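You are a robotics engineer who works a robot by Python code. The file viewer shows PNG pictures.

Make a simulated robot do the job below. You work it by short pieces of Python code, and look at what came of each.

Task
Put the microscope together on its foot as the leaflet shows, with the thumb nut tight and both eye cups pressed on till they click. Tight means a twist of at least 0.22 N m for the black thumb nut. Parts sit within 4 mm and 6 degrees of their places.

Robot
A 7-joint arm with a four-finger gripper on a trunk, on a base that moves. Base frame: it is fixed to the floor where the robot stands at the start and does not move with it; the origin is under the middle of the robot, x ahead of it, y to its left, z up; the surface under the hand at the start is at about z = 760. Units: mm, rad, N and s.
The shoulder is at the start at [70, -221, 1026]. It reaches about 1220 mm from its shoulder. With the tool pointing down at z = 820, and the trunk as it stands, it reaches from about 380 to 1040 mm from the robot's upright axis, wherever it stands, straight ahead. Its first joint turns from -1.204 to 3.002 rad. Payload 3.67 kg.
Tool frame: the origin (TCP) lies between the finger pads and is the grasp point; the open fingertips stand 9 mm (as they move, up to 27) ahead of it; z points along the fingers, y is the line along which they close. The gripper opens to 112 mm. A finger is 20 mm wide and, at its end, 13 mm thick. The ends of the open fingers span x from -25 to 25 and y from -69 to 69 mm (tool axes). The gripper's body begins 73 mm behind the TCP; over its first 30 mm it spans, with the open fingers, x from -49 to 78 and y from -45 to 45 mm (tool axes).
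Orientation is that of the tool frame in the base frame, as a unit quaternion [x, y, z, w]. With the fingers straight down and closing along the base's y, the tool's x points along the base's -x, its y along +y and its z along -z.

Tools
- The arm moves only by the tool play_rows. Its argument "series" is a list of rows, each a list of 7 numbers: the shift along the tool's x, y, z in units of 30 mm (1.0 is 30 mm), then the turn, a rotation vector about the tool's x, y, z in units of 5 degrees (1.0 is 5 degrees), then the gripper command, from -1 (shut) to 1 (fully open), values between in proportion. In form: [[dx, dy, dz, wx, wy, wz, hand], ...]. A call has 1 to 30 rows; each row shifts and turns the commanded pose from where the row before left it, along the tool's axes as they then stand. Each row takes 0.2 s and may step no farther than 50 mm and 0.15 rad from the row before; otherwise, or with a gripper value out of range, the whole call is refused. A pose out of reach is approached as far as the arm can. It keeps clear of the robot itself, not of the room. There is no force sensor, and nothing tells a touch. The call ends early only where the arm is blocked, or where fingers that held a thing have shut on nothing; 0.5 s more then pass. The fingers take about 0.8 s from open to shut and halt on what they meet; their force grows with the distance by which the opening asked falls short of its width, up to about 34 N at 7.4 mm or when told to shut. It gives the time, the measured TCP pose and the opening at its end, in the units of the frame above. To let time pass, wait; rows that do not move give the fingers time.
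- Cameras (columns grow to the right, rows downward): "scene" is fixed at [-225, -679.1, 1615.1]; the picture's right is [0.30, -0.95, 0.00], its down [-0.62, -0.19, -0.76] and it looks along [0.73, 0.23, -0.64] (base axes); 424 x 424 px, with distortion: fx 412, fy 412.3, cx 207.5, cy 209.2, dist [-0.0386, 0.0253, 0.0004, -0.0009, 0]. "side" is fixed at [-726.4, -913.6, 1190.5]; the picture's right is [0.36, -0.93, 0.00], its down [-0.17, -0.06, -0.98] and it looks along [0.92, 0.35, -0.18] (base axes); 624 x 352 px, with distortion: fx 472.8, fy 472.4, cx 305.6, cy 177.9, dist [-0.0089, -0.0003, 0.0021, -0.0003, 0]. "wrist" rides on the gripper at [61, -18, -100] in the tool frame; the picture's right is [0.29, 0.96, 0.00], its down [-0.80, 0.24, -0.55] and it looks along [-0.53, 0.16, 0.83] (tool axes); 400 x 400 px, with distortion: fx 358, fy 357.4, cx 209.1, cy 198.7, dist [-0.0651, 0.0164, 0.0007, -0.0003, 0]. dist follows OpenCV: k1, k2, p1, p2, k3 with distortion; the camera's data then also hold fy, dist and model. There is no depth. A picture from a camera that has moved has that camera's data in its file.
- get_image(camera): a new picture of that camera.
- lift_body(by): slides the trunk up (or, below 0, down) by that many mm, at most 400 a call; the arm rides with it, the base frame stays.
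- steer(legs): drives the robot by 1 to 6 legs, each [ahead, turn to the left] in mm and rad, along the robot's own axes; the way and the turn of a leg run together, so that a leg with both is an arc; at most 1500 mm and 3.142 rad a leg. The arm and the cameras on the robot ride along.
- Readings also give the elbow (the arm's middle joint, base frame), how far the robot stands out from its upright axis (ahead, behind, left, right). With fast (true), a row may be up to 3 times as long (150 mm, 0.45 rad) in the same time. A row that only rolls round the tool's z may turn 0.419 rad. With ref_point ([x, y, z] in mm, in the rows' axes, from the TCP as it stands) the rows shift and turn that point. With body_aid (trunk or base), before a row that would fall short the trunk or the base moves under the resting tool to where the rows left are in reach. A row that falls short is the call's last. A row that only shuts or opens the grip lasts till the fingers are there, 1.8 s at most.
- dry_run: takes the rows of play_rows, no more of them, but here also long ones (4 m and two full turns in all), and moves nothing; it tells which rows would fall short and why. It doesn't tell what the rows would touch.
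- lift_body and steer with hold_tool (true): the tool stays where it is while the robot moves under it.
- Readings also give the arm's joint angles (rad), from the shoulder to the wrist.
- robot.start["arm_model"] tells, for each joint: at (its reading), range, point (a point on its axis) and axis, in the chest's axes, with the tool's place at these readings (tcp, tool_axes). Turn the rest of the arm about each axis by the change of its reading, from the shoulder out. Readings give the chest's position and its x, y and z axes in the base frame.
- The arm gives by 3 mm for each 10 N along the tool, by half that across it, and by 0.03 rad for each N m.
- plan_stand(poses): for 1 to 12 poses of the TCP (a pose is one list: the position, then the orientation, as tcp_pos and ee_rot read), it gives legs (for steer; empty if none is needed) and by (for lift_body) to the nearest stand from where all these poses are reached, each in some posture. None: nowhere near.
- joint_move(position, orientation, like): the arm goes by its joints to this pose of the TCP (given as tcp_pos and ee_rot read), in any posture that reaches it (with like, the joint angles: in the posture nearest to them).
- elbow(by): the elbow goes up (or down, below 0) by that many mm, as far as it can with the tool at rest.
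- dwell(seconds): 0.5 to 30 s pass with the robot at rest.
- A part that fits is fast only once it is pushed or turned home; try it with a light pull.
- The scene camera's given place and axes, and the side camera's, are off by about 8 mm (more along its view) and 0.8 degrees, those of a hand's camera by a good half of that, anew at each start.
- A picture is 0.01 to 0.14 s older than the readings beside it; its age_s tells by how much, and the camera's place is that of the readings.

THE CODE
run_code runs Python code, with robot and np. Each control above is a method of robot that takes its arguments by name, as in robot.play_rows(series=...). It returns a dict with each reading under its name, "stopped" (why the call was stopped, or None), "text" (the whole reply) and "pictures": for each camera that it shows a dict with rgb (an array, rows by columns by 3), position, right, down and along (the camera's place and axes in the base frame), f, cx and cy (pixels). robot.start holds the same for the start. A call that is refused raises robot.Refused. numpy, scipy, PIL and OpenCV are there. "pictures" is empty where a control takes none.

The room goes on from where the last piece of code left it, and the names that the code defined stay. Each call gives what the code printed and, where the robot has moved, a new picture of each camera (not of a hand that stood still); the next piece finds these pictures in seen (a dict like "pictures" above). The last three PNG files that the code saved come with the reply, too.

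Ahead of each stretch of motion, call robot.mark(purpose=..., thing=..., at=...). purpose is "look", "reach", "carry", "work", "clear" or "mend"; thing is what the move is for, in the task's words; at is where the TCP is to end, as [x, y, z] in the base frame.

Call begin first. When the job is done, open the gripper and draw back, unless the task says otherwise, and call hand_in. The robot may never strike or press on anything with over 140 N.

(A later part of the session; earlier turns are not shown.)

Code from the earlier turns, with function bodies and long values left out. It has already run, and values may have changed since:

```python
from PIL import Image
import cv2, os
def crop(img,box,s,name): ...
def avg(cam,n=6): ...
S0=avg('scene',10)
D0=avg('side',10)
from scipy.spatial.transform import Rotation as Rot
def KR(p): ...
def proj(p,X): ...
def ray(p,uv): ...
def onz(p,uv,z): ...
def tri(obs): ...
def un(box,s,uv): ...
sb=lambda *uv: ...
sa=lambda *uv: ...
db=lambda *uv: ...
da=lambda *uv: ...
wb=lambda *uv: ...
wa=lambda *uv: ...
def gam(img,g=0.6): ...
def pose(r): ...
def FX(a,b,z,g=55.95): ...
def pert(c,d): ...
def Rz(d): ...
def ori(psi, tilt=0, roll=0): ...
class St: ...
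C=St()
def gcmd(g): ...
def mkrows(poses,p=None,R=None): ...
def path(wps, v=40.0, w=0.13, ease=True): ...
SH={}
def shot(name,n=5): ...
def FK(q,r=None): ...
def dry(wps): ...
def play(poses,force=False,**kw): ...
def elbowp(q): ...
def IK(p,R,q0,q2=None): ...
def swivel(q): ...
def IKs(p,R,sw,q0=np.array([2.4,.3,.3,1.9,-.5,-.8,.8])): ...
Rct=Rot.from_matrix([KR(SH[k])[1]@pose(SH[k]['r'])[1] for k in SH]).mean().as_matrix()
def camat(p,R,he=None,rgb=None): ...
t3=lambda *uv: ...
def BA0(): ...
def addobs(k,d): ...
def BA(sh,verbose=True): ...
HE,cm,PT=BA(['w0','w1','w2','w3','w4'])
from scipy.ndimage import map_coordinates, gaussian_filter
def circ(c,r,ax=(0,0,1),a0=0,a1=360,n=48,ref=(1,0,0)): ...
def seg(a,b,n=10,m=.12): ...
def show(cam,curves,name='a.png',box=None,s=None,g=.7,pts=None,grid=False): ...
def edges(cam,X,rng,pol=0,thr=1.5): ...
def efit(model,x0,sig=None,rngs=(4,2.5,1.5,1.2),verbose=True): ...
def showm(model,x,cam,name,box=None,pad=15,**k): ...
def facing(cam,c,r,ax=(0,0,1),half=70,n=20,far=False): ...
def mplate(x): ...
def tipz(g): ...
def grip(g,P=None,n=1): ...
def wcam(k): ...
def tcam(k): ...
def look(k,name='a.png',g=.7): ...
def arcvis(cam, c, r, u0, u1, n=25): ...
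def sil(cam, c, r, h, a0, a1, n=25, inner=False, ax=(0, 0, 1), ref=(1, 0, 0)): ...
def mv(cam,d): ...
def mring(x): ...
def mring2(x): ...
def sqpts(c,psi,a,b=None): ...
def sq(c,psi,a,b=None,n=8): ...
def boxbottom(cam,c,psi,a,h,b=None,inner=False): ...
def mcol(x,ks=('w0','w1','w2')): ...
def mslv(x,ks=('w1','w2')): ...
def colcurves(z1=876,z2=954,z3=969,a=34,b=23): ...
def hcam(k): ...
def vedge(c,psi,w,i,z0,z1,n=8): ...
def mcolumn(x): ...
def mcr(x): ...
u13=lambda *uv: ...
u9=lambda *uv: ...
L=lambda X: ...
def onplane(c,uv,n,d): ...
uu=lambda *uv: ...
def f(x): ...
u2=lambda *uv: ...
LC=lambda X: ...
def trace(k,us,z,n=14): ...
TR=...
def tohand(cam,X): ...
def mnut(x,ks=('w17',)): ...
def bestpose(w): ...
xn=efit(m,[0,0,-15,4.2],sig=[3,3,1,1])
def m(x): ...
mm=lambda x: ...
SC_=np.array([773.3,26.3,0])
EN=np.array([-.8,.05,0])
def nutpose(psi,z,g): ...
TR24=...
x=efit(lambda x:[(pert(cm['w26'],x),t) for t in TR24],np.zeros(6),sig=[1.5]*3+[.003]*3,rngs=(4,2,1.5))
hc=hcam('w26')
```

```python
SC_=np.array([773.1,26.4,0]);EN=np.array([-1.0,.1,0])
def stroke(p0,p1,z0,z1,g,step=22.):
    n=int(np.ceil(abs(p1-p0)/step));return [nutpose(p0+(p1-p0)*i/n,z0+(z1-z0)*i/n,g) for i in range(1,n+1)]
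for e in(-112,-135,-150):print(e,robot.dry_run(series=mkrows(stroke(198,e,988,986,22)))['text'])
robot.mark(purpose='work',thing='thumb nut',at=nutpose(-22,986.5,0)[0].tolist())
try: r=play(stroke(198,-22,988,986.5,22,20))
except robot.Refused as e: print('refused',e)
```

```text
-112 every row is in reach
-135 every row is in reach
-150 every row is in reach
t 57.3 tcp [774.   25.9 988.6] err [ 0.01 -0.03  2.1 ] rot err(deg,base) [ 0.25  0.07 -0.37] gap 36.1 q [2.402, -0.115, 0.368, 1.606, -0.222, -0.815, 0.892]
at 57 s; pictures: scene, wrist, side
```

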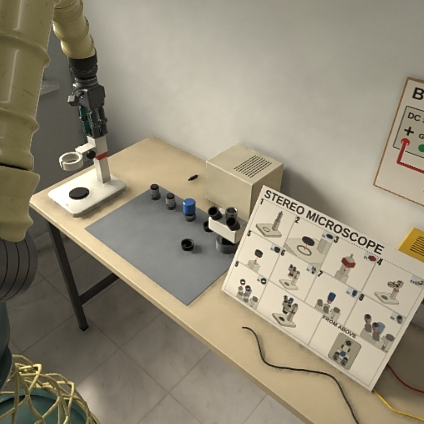

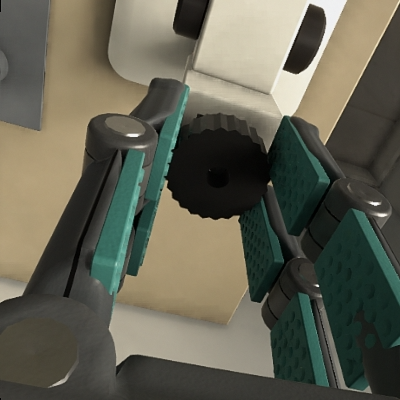

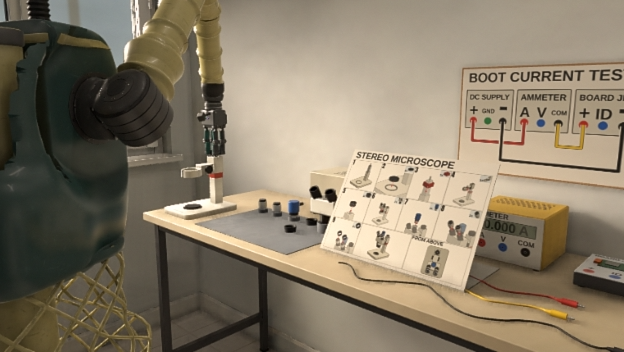

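```python
def knurl(k,c=None):
    hc=hcam(k);m=lambda x:[(hc,circ(x[:3],18.45)),(hc,circ(x[:3],4.28,n=20),0,.3)]
    c=efit(m,xn[:3],sig=[3,3,1.5],verbose=False) if c is None else c
    t=np.linspace(-60,35,200);X=circ(c,18.45,a0=-60,a1=35,n=200);u=proj(hc,X)
    v=map_coordinates(hc['rgb'].mean(2),[u[:,1],u[:,0]],order=1);v=v/gaussian_filter(v,25)-1
    F={n:(v*np.hanning(200)*np.exp(1j*n*np.radians(t))).sum() for n in(20,22,24,26,28)}
    return c,{n:(round(abs(f),1),round(np.degrees(np.angle(f))/n,2)) for n,f in F.items() if n in(22,24,26)}
look('w27',None)
for k in('w24','w25','w26','w27'):print(k,knurl(k))
def reg(k,T):
    x=efit(lambda x:[(pert(cm[k],x),t) for t in T],np.zeros(6),sig=[1.5]*3+[.004]*3,rngs=(4,2,1.5),verbose=False);c=pert(cm[k],x)
    t=tcam(k);R=KR(c)[1].T@KR(t)[1];p=c['position']-R@t['position'];print(k,'visual tcp',p,'rot vs cmd',np.degrees(Rot.from_matrix(R@SH[k]['cmd'][1].T).as_rotvec()));return c
for k in('w13','w14','w15','w27'):reg(k,TR)
for k in('w24','w25','w26'):reg(k,TR24)
show(cm['w27'],[],'a.png',(140,60,310,250),s=5,g=.5)
```

```text
w27 cam in tool(read) [ 61.34 -17.33 -98.59] (cmd) [  61.16  -17.3  -100.8 ]
w24 (array([ -0.4 ,  -0.04, -13.69]), {22: (np.float64(36.8), np.float64(7.91)), 24: (np.float64(43.4), np.float64(6.12)), 26: (np.float64(35.2), np.float64(4.67))})
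w25 (array([ -0.44,  -0.11, -13.49]), {22: (np.float64(27.7), np.float64(7.59)), 24: (np.float64(32.3), np.float64(6.2)), 26: (np.float64(28.3), np.float64(4.96))})
w26 (array([ -0.46,  -0.23, -13.17]), {22: (np.float64(26.0), np.float64(8.13)), 24: (np.float64(26.1), np.float64(6.56)), 26: (np.float64(19.4), np.float64(5.43))})
w27 (array([ -0.44,  -0.12, -13.12]), {22: (np.float64(27.8), np.float64(-7.43)), 24: (np.float64(34.6), np.float64(7.16)), 26: (np.float64(29.6), np.float64(5.69))})
w13 visual tcp [ 769.39   26.89 1016.05] rot vs cmd [-0.07 -0.09 -0.02]
w14 visual tcp [773.83  27.85 986.9 ] rot vs cmd [-0.09 -0.09  0.18]
w15 visual tcp [773.59  26.28 973.7 ] rot vs cmd [-0.03  0.22  0.11]
w27 visual tcp [773.86  26.23 989.75] rot vs cmd [ 0.14  0.02 -0.15]
w24 visual tcp [ 774.14   25.92 1008.27] rot vs cmd [-0.05  0.12  0.01]
w25 visual tcp [772.55  26.02 994.5 ] rot vs cmd [-0.01  0.06 -0.1 ]
w26 visual tcp [771.46  26.07 989.83] rot vs cmd [-0.09 -0.09 -0.17]
at 57 s; pictures: a.png
```

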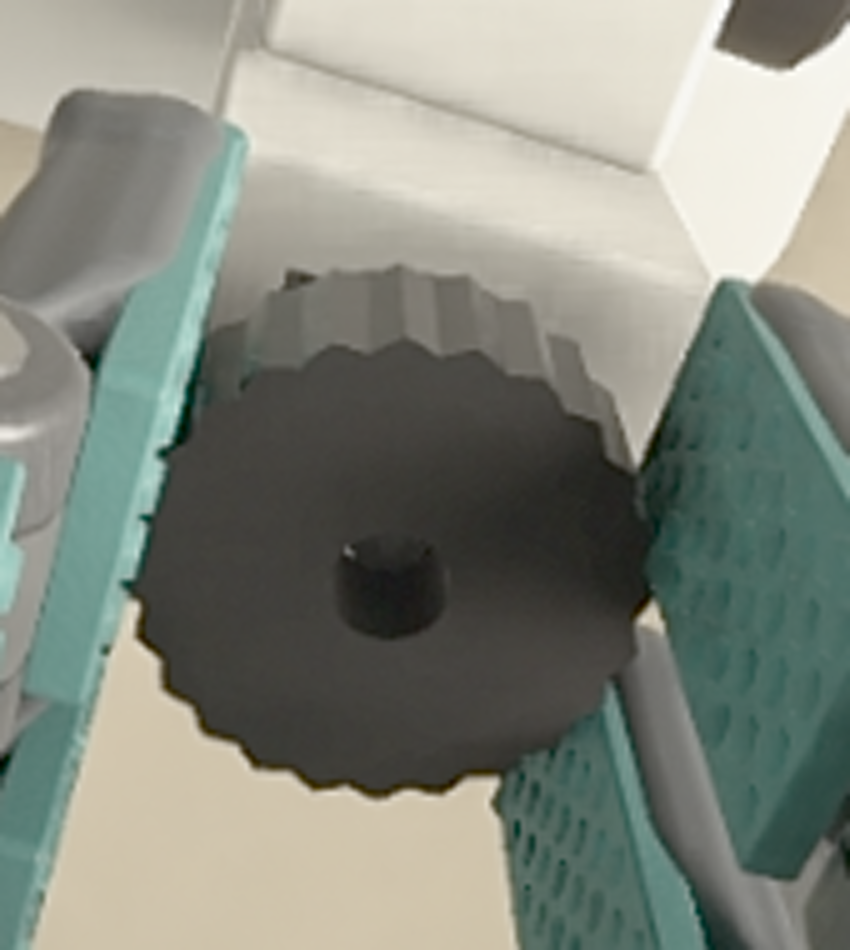

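```python
hc=hcam('w27');uu=lambda *uv:un((140,60),5,uv)
a=onz(hc,uu(408,340),-13.1);print(a,onplane(hc,uu(398,264),[1,0,0],a[0]))
SC_=np.array([772.9,26.5,0]);EN=np.array([-1.1,.1,0])
robot.mark(purpose='work',thing='thumb nut',at=nutpose(-140,986.5,0)[0].tolist())
r=play(stroke(-22,-140,986.5,986.5,22,21));look('w28','b.png',.6);print(r['elbow'])
print(knurl('w28'));show(cm['w28'],[],'a.png',(140,60,310,250),s=5,g=.5)
```

```text
[-18.58  -4.66 -13.1 ] [-18.58  -5.07 -26.94]
t 58.8 tcp [773.1  25.4 989.2] err [ 1.11 -0.47  2.7 ] rot err(deg,base) [-0.14 -0.29 -0.01] gap 36.1 q [2.449, -0.26, 0.222, 1.611, 0.07, -0.798, 2.731]
w28 cam in tool(read) [ 61.35 -18.85 -97.45] (cmd) [  61.67  -18.26 -100.2 ]
[415.5, -81.4, 1519.0]
(array([ -0.19,  -0.06, -13.59]), {22: (np.float64(30.4), np.float64(-7.19)), 24: (np.float64(37.6), np.float64(7.37)), 26: (np.float64(32.3), np.float64(5.84))})
at 59 s; pictures: scene, wrist, side, b.png, a.png
```

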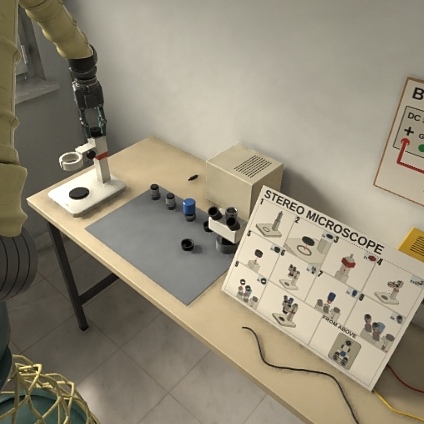

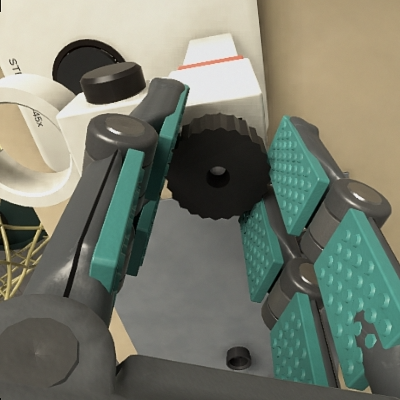

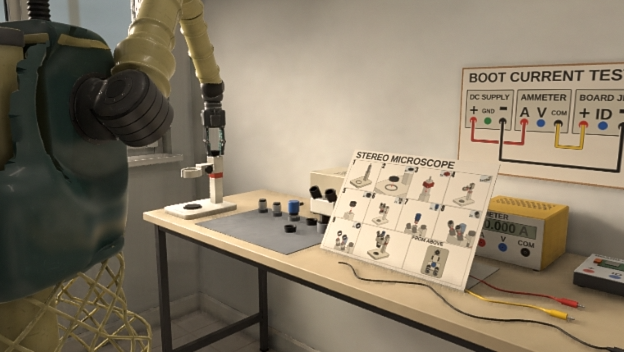

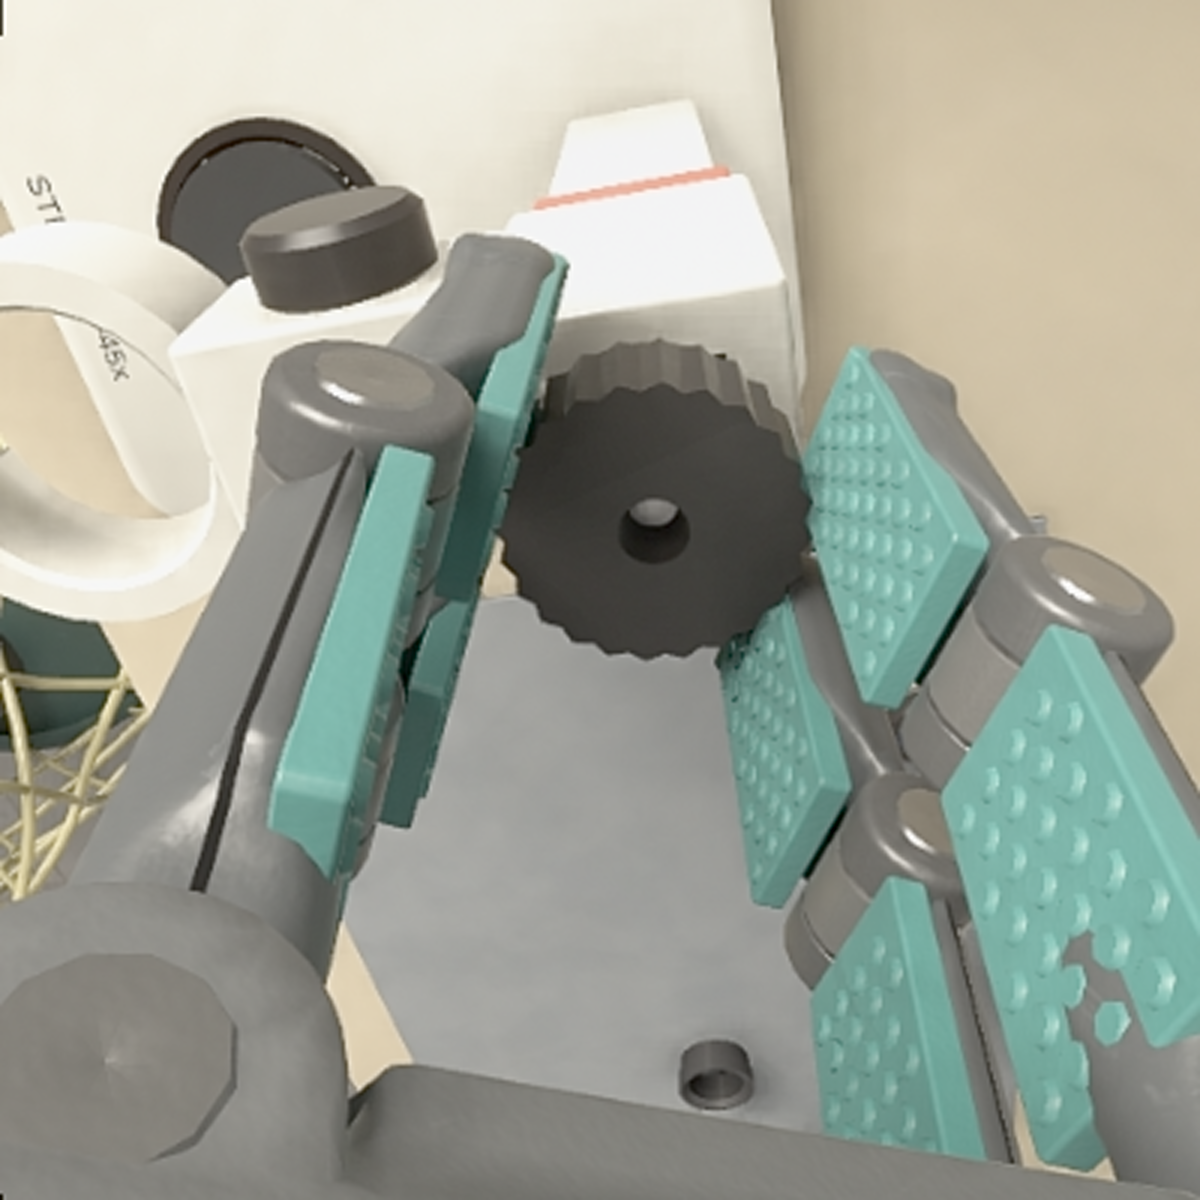

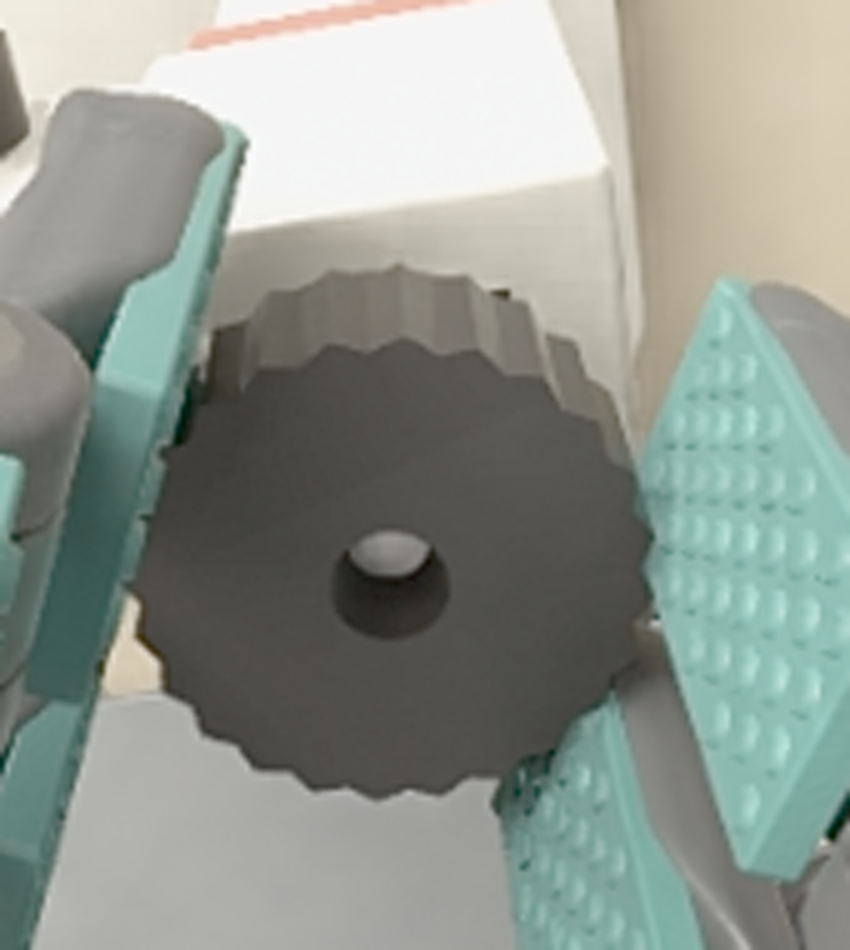

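```python
def holes(ks,name='a.png'):
    ims=[]
    for k in ks:
        c=SH[k]['rgb'][160:194,201:235].mean(2);c=cv2.resize(c,None,fx=10,fy=10,interpolation=cv2.INTER_CUBIC)
        lo,hi=np.percentile(c,[1,98]);ims.append(np.clip((c-lo)/(hi-lo),0,1)**.7*255)
    Image.fromarray(np.hstack(ims).astype(np.uint8)).save(name)
holes(['w26','w27','w28'])
hc=hcam('w28')
for d in(10,9,8,7,6,5,4,3,2):print(d,((proj(hc,circ([-.45,-.1,-13.2-d],2.95))[:,1].max()-160)+.5)*10,end='; ')
print((proj(hc,circ([-.45,-.1,-13.2],4.28))[:,1].max()-159.5)*10)
```

```text
10 109.5822435598322; 9 122.41835452558718; 8 135.41431721355735; 7 148.57306828801427; 6 161.89761496996312; 5 175.39103711024637; 4 189.056489333974; 3 202.89720325906842; 2 216.91648979182617; 276.96304745107
at 59 s; pictures: a.png
```

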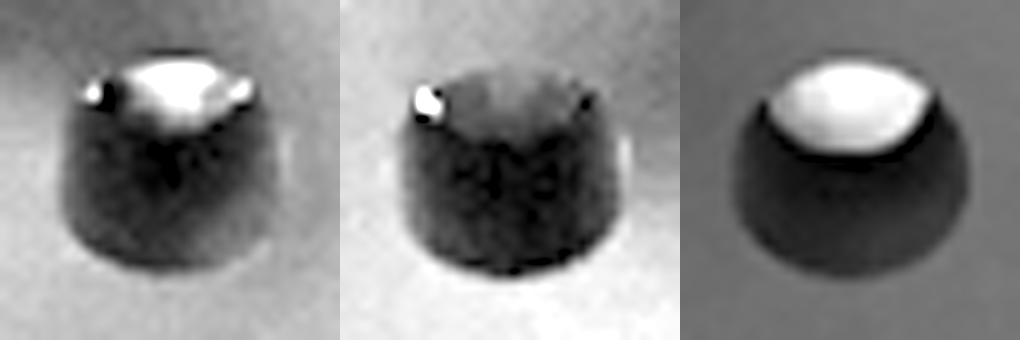

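```python
SC_=np.array([773.1,26.4,0]);EN=np.array([-.7,.1,0])
robot.mark(purpose='work',thing='thumb nut',at=nutpose(-140,985.2,0)[0].tolist())
P=[(C.p.copy(),C.R.copy(),48)]+stroke(-140,220,986.5,986.5,48,22.6)
P+=[nutpose(220,986.5,31.5)]
r=play(P);look('w29',None)
r=play(stroke(220,-140,986.5,985.2,31.5,22.6));look('w30',None)
for k in('w29','w30'):print(knurl(k))
holes(['w28','w29','w30'])
```

```text
t 63.7 tcp [771.7  24.4 986.5] err [-0.8  -1.63  0.  ] rot err(deg,base) [ 0.15 -0.07 -0.12] gap 36.7 q [1.918, 0.382, 1.196, 1.614, -1.251, -1.326, -2.707]
w29 cam in tool(read) [ 63.14 -18.46 -99.22] (cmd) [ 61.27 -17.48 -99.4 ]
t 67.3 tcp [773.9  26.  984.5] err [ 1.4  -0.03 -0.7 ] rot err(deg,base) [ 0.07  0.15 -0.38] gap 35.8 q [2.436, -0.234, 0.246, 1.607, 0.021, -0.798, 2.772]
w30 cam in tool(read) [ 60.52 -17.82 -97.93] (cmd) [ 61.8  -16.25 -97.2 ]
(array([ -1.1 ,  -0.03, -11.2 ]), {22: (np.float64(35.0), np.float64(-6.99)), 24: (np.float64(42.2), np.float64(-7.42)), 26: (np.float64(35.8), np.float64(6.03))})
(array([-0.71, -0.29, -9.7 ]), {22: (np.float64(25.3), np.float64(-3.11)), 24: (np.float64(32.1), np.float64(-4.0)), 26: (np.float64(28.0), np.float64(-4.73))})
at 67 s; pictures: scene, wrist, side, a.png
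```

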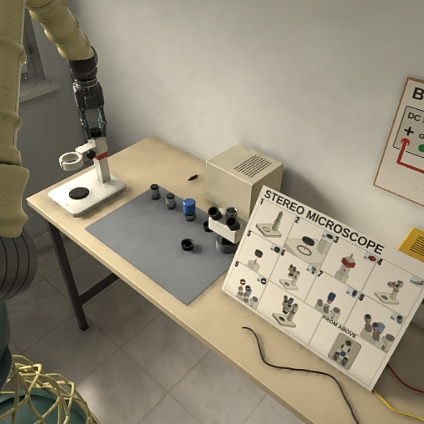

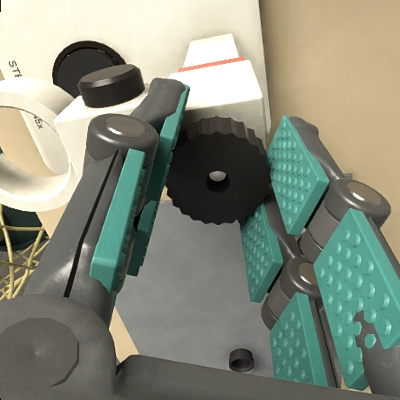

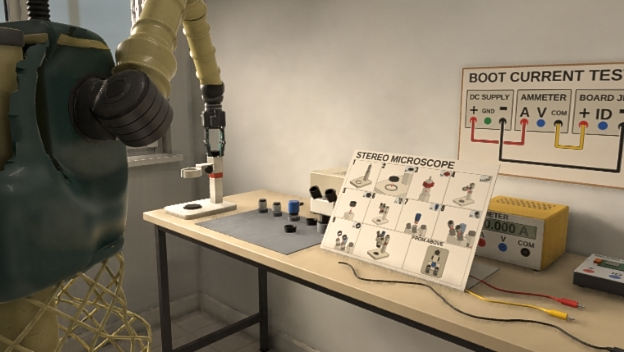

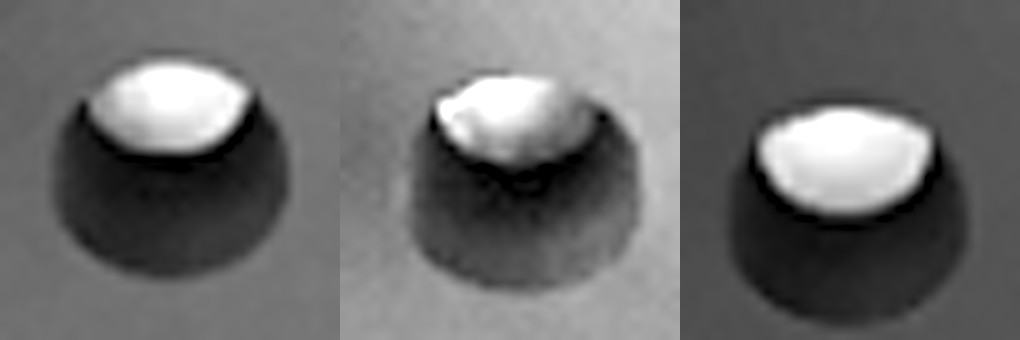

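```python
def yawlag(k):
    return np.degrees(Rot.from_matrix(bestpose_meas(SH[k])@SH[k]['cmd'][1].T).as_rotvec())[2]
def bestpose_meas(w): return Rot.from_matrix([pose(w['r'])[1],KR(w)[1].T@Rct]).mean().as_matrix()
SC_=np.array([773.3,26.1,0])
robot.mark(purpose='work',thing='thumb nut',at=nutpose(-140,985,0)[0].tolist())
P=[(C.p.copy(),C.R.copy(),48)]+stroke(-140,220,985.2,986.2,48,22.6)+[nutpose(220,986.2,31.5)]
r=play(P);look('w31',None)
r=play(stroke(220,40,986.2,985.6,31.5,22.6));look('w32',None);print('lag',yawlag('w32'))
ks=['w31','w32']
if yawlag('w32')<.5:
    r=play(stroke(40,-140,985.6,985,31.5,22.6));look('w33',None);print('lag',yawlag('w33'));ks.append('w33')
for k in ks:print(knurl(k))
holes(ks)
```

```text
t 72.1 tcp [772.   23.9 987.1] err [-0.7  -1.83  0.9 ] rot err(deg,base) [ 0.25 -0.03  0.24] gap 35.8 q [1.909, 0.386, 1.208, 1.611, -1.26, -1.333, -2.712]
w31 cam in tool(read) [ 63.73 -19.35 -97.93] (cmd) [ 61.62 -18.36 -99.1 ]
t 74.2 tcp [774.   26.7 986.4] err [0.1  0.23 0.8 ] rot err(deg,base) [ 0.15 -0.07  0.13] gap 35.8 q [2.169, 0.225, 0.819, 1.607, -0.913, -1.052, 0.272]
w32 cam in tool(read) [ 61.33 -18.47 -97.18] (cmd) [ 61.31 -18.62 -97.8 ]
lag 0.07844212843628247
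t 76.3 tcp [772.7  26.  984.5] err [ 0.    0.27 -0.5 ] rot err(deg,base) [-0.08  0.22 -0.12] gap 35.8 q [2.435, -0.232, 0.248, 1.607, 0.014, -0.799, 2.775]
w33 cam in tool(read) [ 62.2  -17.31 -98.51] (cmd) [ 62.78 -17.26 -97.8 ]
lag -0.21825513680164438
(array([  0.39,   0.03, -13.6 ]), {22: (np.float64(37.1), np.float64(-3.72)), 24: (np.float64(42.4), np.float64(-4.5)), 26: (np.float64(33.2), np.float64(-5.17))})
(array([  0.24,   0.  , -12.76]), {22: (np.float64(3.5), np.float64(-3.18)), 24: (np.float64(4.2), np.float64(-4.26)), 26: (np.float64(3.0), np.float64(-5.18))})
(array([  1.07,   0.16, -13.16]), {22: (np.float64(35.0), np.float64(-2.69)), 24: (np.float64(39.1), np.float64(-3.65)), 26: (np.float64(30.3), np.float64(-4.46))})
at 76 s; pictures: scene, wrist, side, a.png
```

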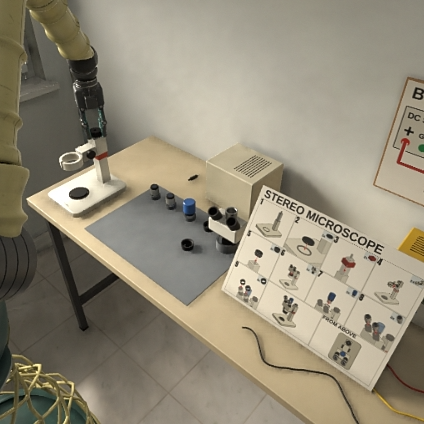

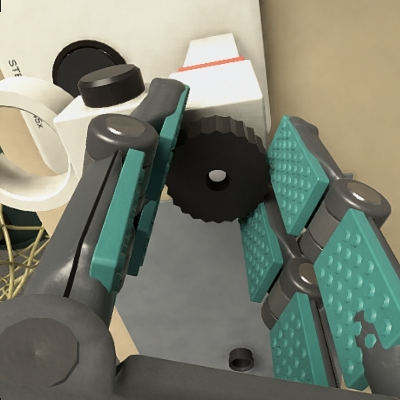

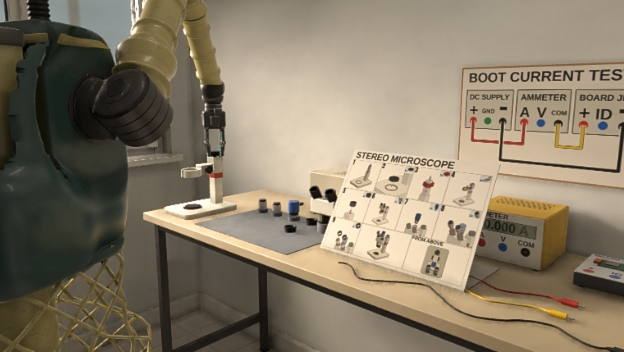

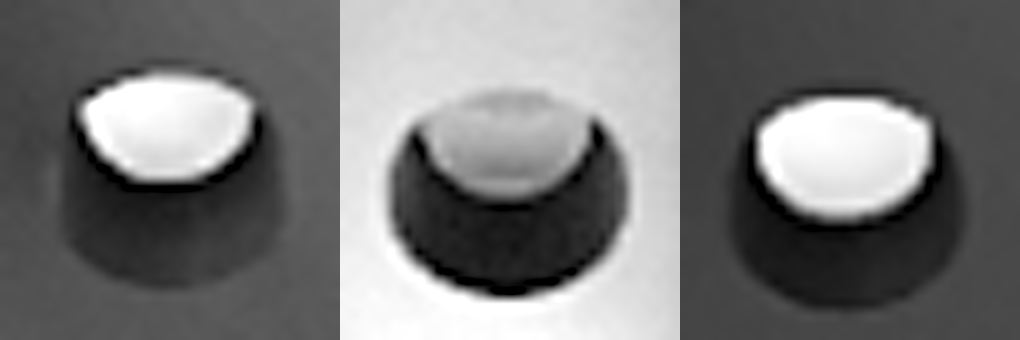

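```python
robot.mark(purpose='work',thing='thumb nut',at=nutpose(-140,984,0)[0].tolist())
P=[(C.p.copy(),C.R.copy(),48)]+stroke(-140,220,985,985.2,48,22.6)+[nutpose(220,985.2,31.5)]
r=play(P);look('w34',None);k0=knurl('w34')[1][24][1];print(knurl('w34'),yawlag('w34'))
psi=220;z=985.2;ks=['w34']
for i in range(4):
    r=play(stroke(psi,psi-90,z,z-.3,31.5,22.6));psi-=90;z-=.3;k='w%d'%(35+i);look(k,None);ks.append(k)
    kn=knurl(k);sl=(kn[1][24][1]-k0+7.5)%15-7.5;print(psi,'lag',yawlag(k),'slip',sl,kn[0])
    if yawlag(k)>.45 or abs(sl)>2:break
holes(ks[-3:])
```

```text
t 81.0 tcp [772.5  25.8 985. ] err [-0.2   0.07 -0.2 ] rot err(deg,base) [0.11 0.04 0.24] gap 35.8 q [1.902, 0.384, 1.211, 1.609, -1.262, -1.339, -2.714]
w34 cam in tool(read) [ 61.93 -19.1  -96.92] (cmd) [ 61.67 -19.36 -96.8 ]
(array([  0.83,   0.15, -13.61]), {22: (np.float64(38.2), np.float64(-3.06)), 24: (np.float64(42.9), np.float64(-3.99)), 26: (np.float64(33.8), np.float64(-4.76))}) 0.2055315801900689
t 82.3 tcp [773.   26.6 985. ] err [ 0.07 -0.1   0.1 ] rot err(deg,base) [-0.05 -0.1  -0.31] gap 35.8 q [2.019, 0.33, 1.049, 1.607, -1.136, -1.223, -1.178]
w35 cam in tool(read) [ 61.54 -19.07 -96.97] (cmd) [ 61.59 -18.64 -97.2 ]
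130 lag -0.3498193896124694 slip -0.20000000000000018 [  0.83   0.22 -13.34]
t 83.4 tcp [774.1  26.8 984.7] err [0.2  0.33 0.1 ] rot err(deg,base) [ 0.25 -0.03  0.13] gap 35.8 q [2.159, 0.234, 0.831, 1.607, -0.927, -1.061, 0.281]
w36 cam in tool(read) [ 61.31 -19.43 -97.46] (cmd) [ 61.21 -19.75 -97.3 ]
40 lag 0.026059118840456186 slip 0.25 [ -0.94  -0.41 -10.34]
t 84.6 tcp [773.5  26.2 983.7] err [-0.17  0.7  -0.6 ] rot err(deg,base) [ 0.11 -0.3  -0.05] gap 35.8 q [2.32, 0.042, 0.548, 1.611, -0.557, -0.876, 1.618]
w37 cam in tool(read) [ 60.51 -18.69 -98.62] (cmd) [ 61.36 -18.84 -97.8 ]
-50 lag -0.05264234816365822 slip 0.8000000000000007 [  1.06   0.29 -13.06]
t 85.9 tcp [773.   26.2 983.3] err [ 0.3   0.47 -0.7 ] rot err(deg,base) [ 0.15 -0.07  0.13] gap 35.8 q [2.426, -0.206, 0.274, 1.611, -0.038, -0.792, 2.808]
w38 cam in tool(read) [ 61.22 -18.3  -97.32] (cmd) [ 61.47 -18.49 -96.8 ]
-140 lag 0.05283906627660352 slip 1.17 [  0.75   0.09 -12.38]
at 86 s; pictures: scene, wrist, side, a.png
```

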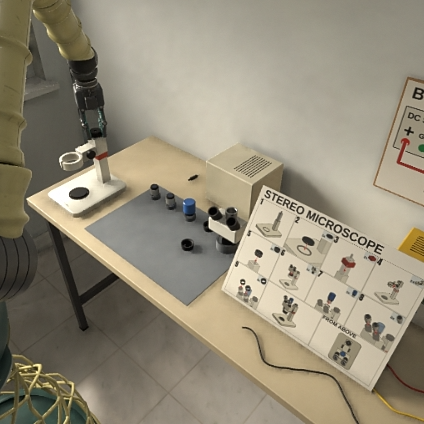

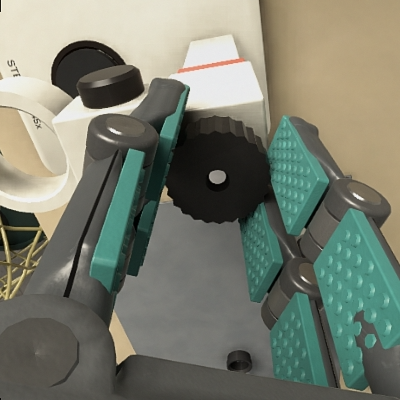

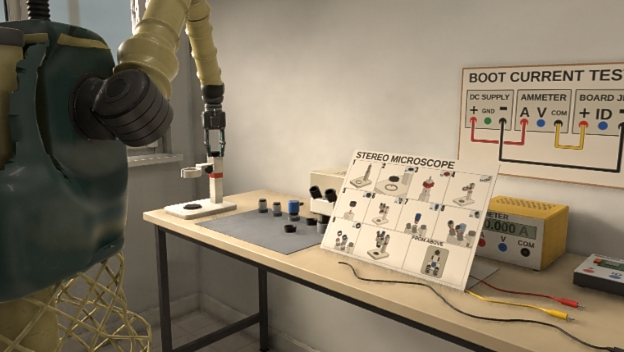

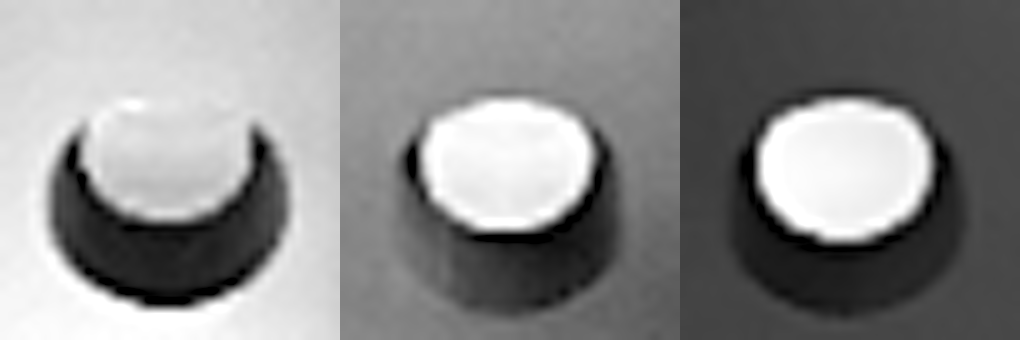

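```python
robot.mark(purpose='work',thing='thumb nut',at=nutpose(-140,983.3,0)[0].tolist())
P=[(C.p.copy(),C.R.copy(),48)]+stroke(-140,220,984,984.3,48,22.6)+[nutpose(220,984.3,31.5)]
r=play(P);look('w39',None);k0=knurl('w39')[1][24][1];print(knurl('w39'),yawlag('w39'))
psi=220;z=984.3;ks=['w39']
for i in range(4):
    r=play(stroke(psi,psi-90,z,z-.25,31.5,22.6));psi-=90;z-=.25;k='w%d'%(40+i);look(k,None);ks.append(k)
    kn=knurl(k);sl=(kn[1][24][1]-k0+7.5)%15-7.5;print(psi,'lag',yawlag(k),'slip',sl,kn[0])
    if yawlag(k)>.4 or abs(sl)>2:break
holes(ks[-3:])
```

```text
t 90.6 tcp [772.2  24.7 983.4] err [-0.5  -1.03 -0.9 ] rot err(deg,base) [ 0.29 -0.14  0.35] gap 35.8 q [1.901, 0.387, 1.215, 1.613, -1.269, -1.339, -2.709]
w39 cam in tool(read) [ 62.03 -19.22 -97.74] (cmd) [ 60.37 -18.89 -97.2 ]
(array([  0.07,   0.22, -13.04]), {22: (np.float64(38.3), np.float64(-2.25)), 24: (np.float64(45.8), np.float64(-3.27)), 26: (np.float64(37.5), np.float64(-4.13))}) 0.28588435563136533
t 92.0 tcp [773.   26.6 982.5] err [ 0.07 -0.1  -1.55] rot err(deg,base) [-0.05 -0.1   0.2 ] gap 35.8 q [2.012, 0.335, 1.054, 1.611, -1.145, -1.222, -1.183]
w40 cam in tool(read) [  60.45  -19.19 -100.27] (cmd) [ 60.33 -19.31 -98.85]
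130 lag 0.11571984690371745 slip 0.620000000000001 [ -0.56  -0.2  -11.57]
t 93.2 tcp [773.2  25.9 982. ] err [-0.7  -0.57 -1.8 ] rot err(deg,base) [0.07 0.15 0.24] gap 36.0 q [2.149, 0.241, 0.845, 1.606, -0.942, -1.073, 0.286]
w41 cam in tool(read) [ 60.37 -18.32 -98.78] (cmd) [ 61.08 -18.81 -97.  ]
40 lag 0.16792361110820103 slip 5.199999999999999 [ -0.03   0.41 -14.97]
at 93 s; pictures: scene, wrist, side, a.png
```

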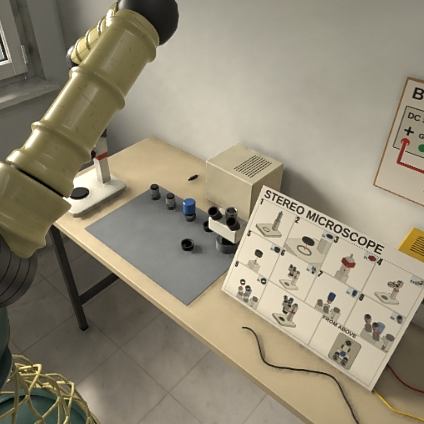

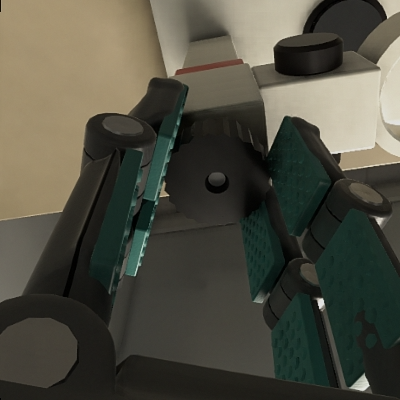

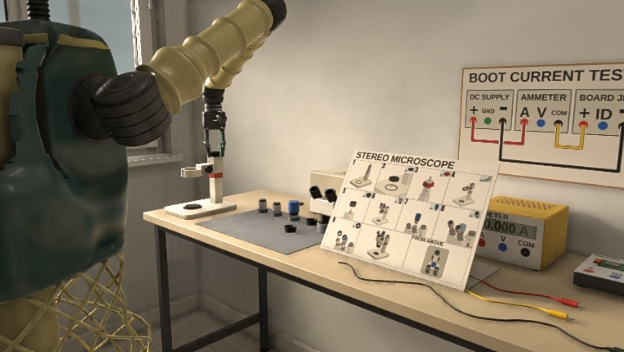

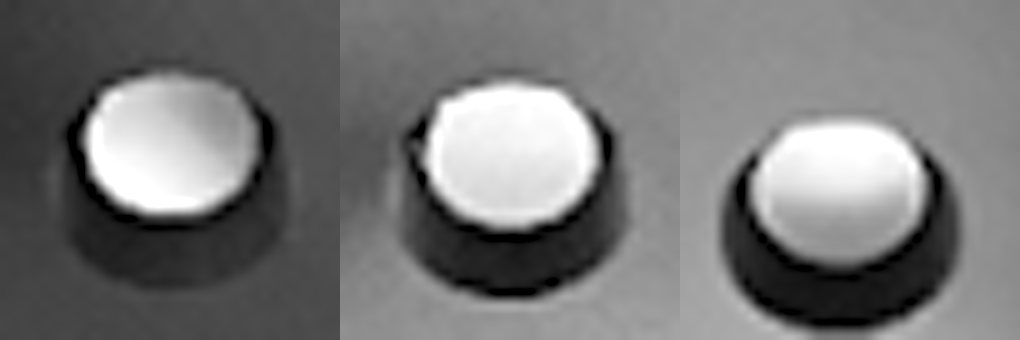

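```python
def side(ks,box,s,name='a.png',g=.45):
    x0,y0,x1,y1=box
    Image.fromarray(np.clip(np.hstack([cv2.resize(gam(SH[k]['rgb'],g)[y0:y1,x0:x1],None,fx=s,fy=s,interpolation=cv2.INTER_CUBIC) for k in ks]),0,255).astype(np.uint8)).save(name)
side(['w36','w40','w41'],(150,70,290,240),3)
crop(gam(SH['w36']['rgb'],.6),(0,0,400,400),3,'b.png')
for k in('w32','w36','w41'):print(k,SH[k]['r']['joint angles'],np.degrees(Rot.from_matrix(FK(SH[k]['r']['joint angles'],SH[k]['r'])[1]@SH[k]['cmd'][1].T).as_rotvec()))
```

```text
w32 [2.169, 0.225, 0.819, 1.607, -0.913, -1.052, 0.272] [ 0.22 -0.09  0.14]
w36 [2.159, 0.234, 0.831, 1.607, -0.927, -1.061, 0.281] [ 0.25  0.04 -0.02]
w41 [2.149, 0.241, 0.845, 1.606, -0.942, -1.073, 0.286] [0.14 0.12 0.15]
at 93 s; pictures: a.png, b.png
```

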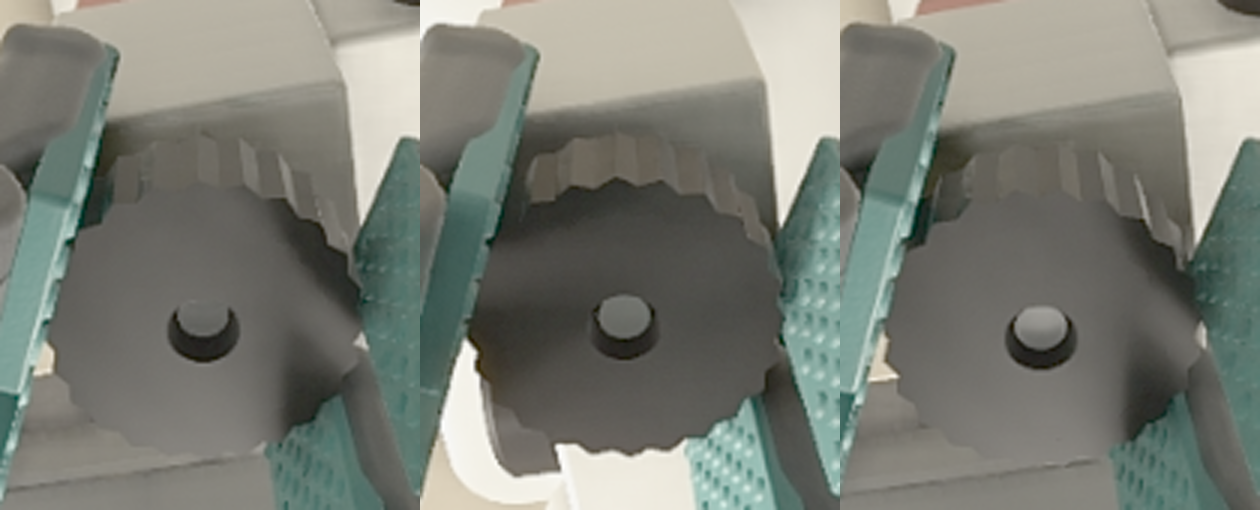

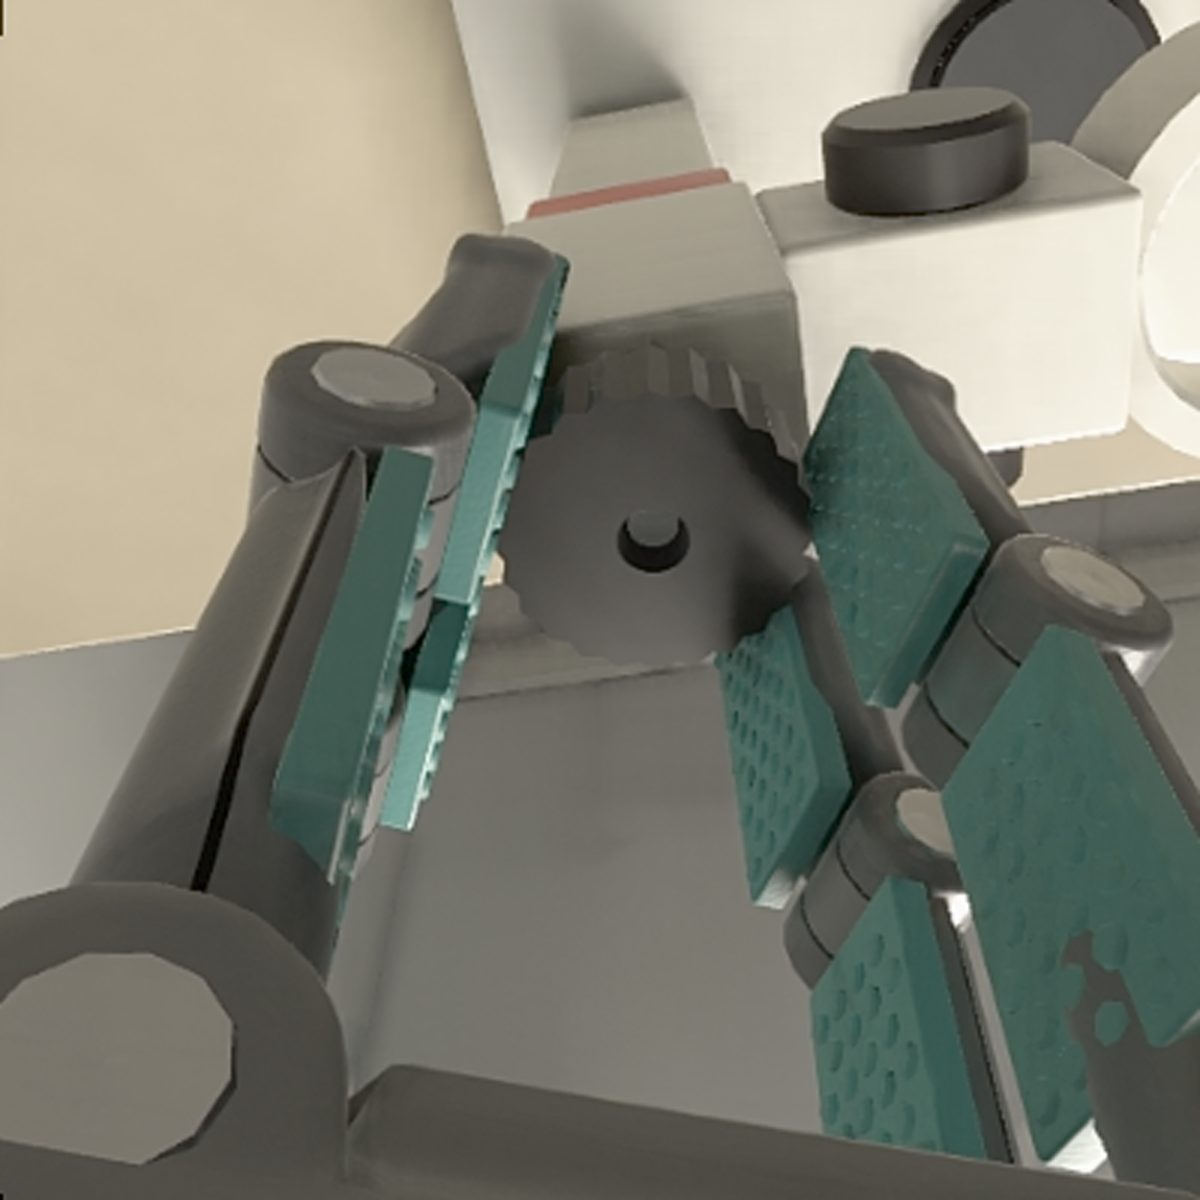

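```python
TR36=[trace('w36',[(455,15),(502,215)],776),trace('w36',[(15,657),(180,631)],760),trace('w36',[(1040,500),(1190,478)],760),trace('w36',[(950,10),(925,45),(912,80)],778,8),
      trace('w36',[(540,203),(715,171)],875,10),trace('w36',[(1120,5),(1145,20),(1158,35)],778,5),trace('w36',[(695,108),(714,160)],820,6)]
TC36=[trace('w36',[(990,450),(1120,431)],929,8),trace('w36',[(826,132),(860,103),(930,88),(990,88),(1020,100)],924,14),trace('w36',[(840,208),(900,216),(970,205),(1020,182)],924,14)]
for k in('w32','w36','w41'):
    c=reg(k,TR36);reg(k,TR36+TC36)
```

```text
w32 visual tcp [774.25  26.46 986.19] rot vs cmd [ 0.08 -0.09  0.11]
w32 visual tcp [774.22  26.39 986.34] rot vs cmd [ 0.08 -0.09  0.1 ]
w36 visual tcp [774.23  26.37 984.49] rot vs cmd [ 0.21 -0.    0.02]
w36 visual tcp [774.21  26.36 984.51] rot vs cmd [ 0.21 -0.01  0.02]
w41 visual tcp [773.44  26.04 983.15] rot vs cmd [-0.02  0.08  0.23]
w41 visual tcp [773.42  25.96 982.76] rot vs cmd [0.04 0.07 0.25]
at 93 s; pictures: none, as the robot has not moved
```

```python
def knurl2(k):
    hc=hcam(k);z=969.9-bestpose(SH[k])[0][2]
    c=efit(lambda x:[(hc,circ(x,4.28,a0=-80,a1=80,n=20),-1,.3),(hc,circ(x,4.28,a0=-80,a1=80,n=20),0,.3)],[-.3,0,z],sig=[3,3,.2],rngs=(3,2,1),verbose=False)
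    out=[]
    for a0,a1 in((-60,35),(150,250)):
        t=np.linspace(a0,a1,200);u=proj(hc,circ(c,18.45,a0=a0,a1=a1,n=200))
        v=map_coordinates(hc['rgb'].mean(2),[u[:,1],u[:,0]],order=1);v=v/gaussian_filter(v,25)-1
        f=(v*np.hanning(200)*np.exp(24j*np.radians(t))).sum();out.append((round(abs(f),1),round(np.degrees(np.angle(f))/24,2)))
    return c,np.array(out).ravel()
robot.mark(purpose='work',thing='thumb nut',at=nutpose(28,983.8,0)[0].tolist())
r=play([nutpose(40,983.8,20)]+stroke(40,28,983.8,983.8,20,6));look('w42',None);print('lag',yawlag('w42'))
for k in('w39','w40','w41','w42'):print(k,knurl2(k))
side(['w41','w42'],(150,70,290,240),4)
```

```text
t 94.2 tcp [773.6  26.1 982. ] err [-0.37 -0.24 -1.8 ] rot err(deg,base) [0.19 0.17 1.07] gap 35.1 q [2.166, 0.223, 0.815, 1.606, -0.909, -1.052, 0.463]
w42 cam in tool(read) [ 61.8  -17.55 -98.72] (cmd) [ 61.8  -19.17 -96.9 ]
lag 0.9656347785231344
w39 (array([  0.42,   0.4 , -13.74]), array([50.9 , -3.37, 11.  , -2.4 ]))
w40 (array([  0.7 ,   0.35, -13.58]), array([26.2 , -2.85, 21.4 , -1.78]))
w41 (array([ -0.9 ,   0.13, -12.7 ]), array([ 0.1 , -0.03,  4.5 , -3.27]))
w42 (array([ -0.76,  -0.05, -12.78]), array([ 0.3 , -3.93,  5.  ,  6.52]))
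at 94 s; pictures: scene, wrist, side, a.png
```

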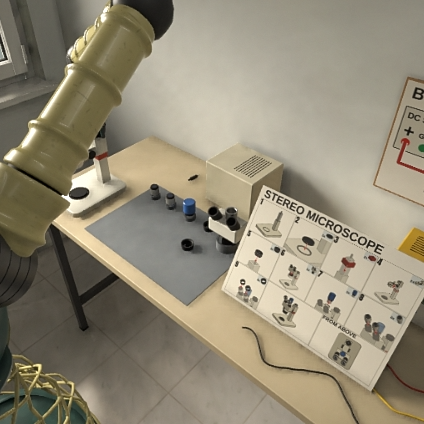

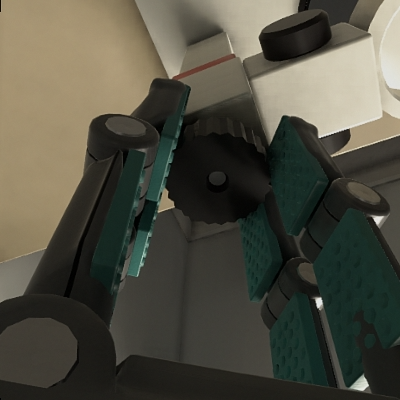

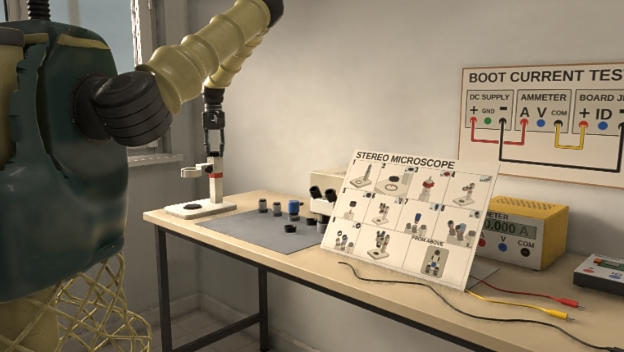

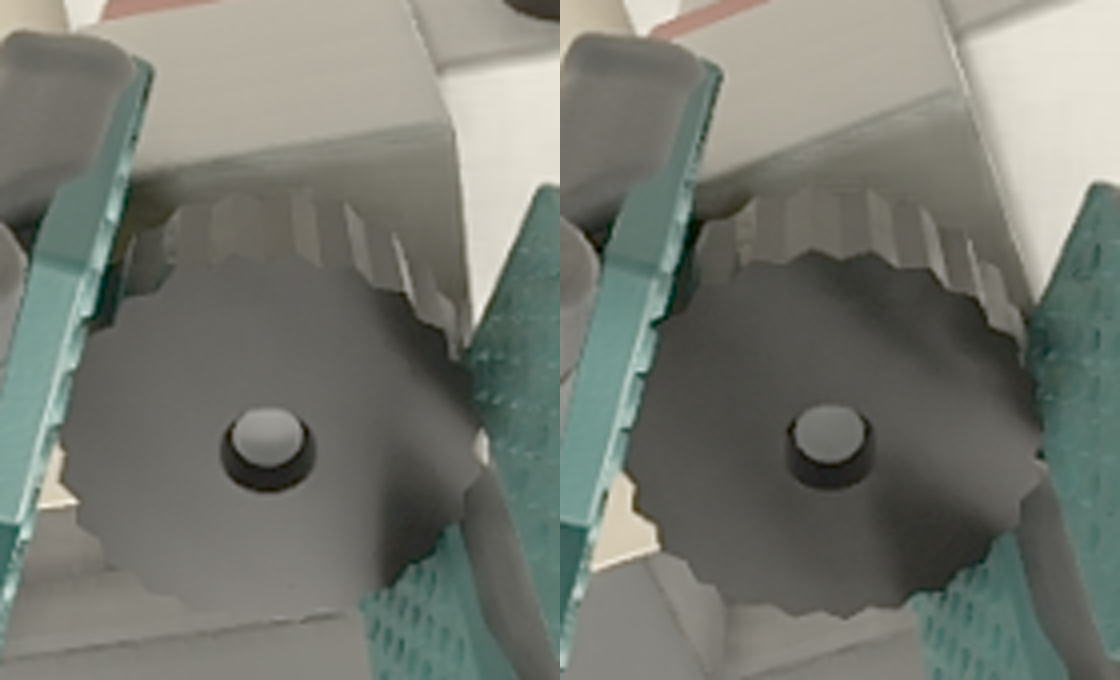

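```python
show(cm['w1'],[],'a.png',(145,135,270,255),s=9,g=.6)
show(cm['w0'],[],'b.png',(215,150,330,265),s=9,g=.6)
S1=avg('scene',4);D1=avg('side',8);cm['D1']=dict(cm['D'],rgb=D1['rgb'])
a=cv2.resize(gam(S0['rgb'],.6)[198:260,200:250],None,fx=12,fy=12,interpolation=cv2.INTER_CUBIC);b=cv2.resize(gam(D0['rgb'],.6)[178:240,300:345],None,fx=12,fy=12,interpolation=cv2.INTER_CUBIC)
Image.fromarray(np.clip(np.hstack([a,b]),0,255).astype(np.uint8)).save('c.png')
```

```text
at 94 s; pictures: a.png, b.png, c.png
```

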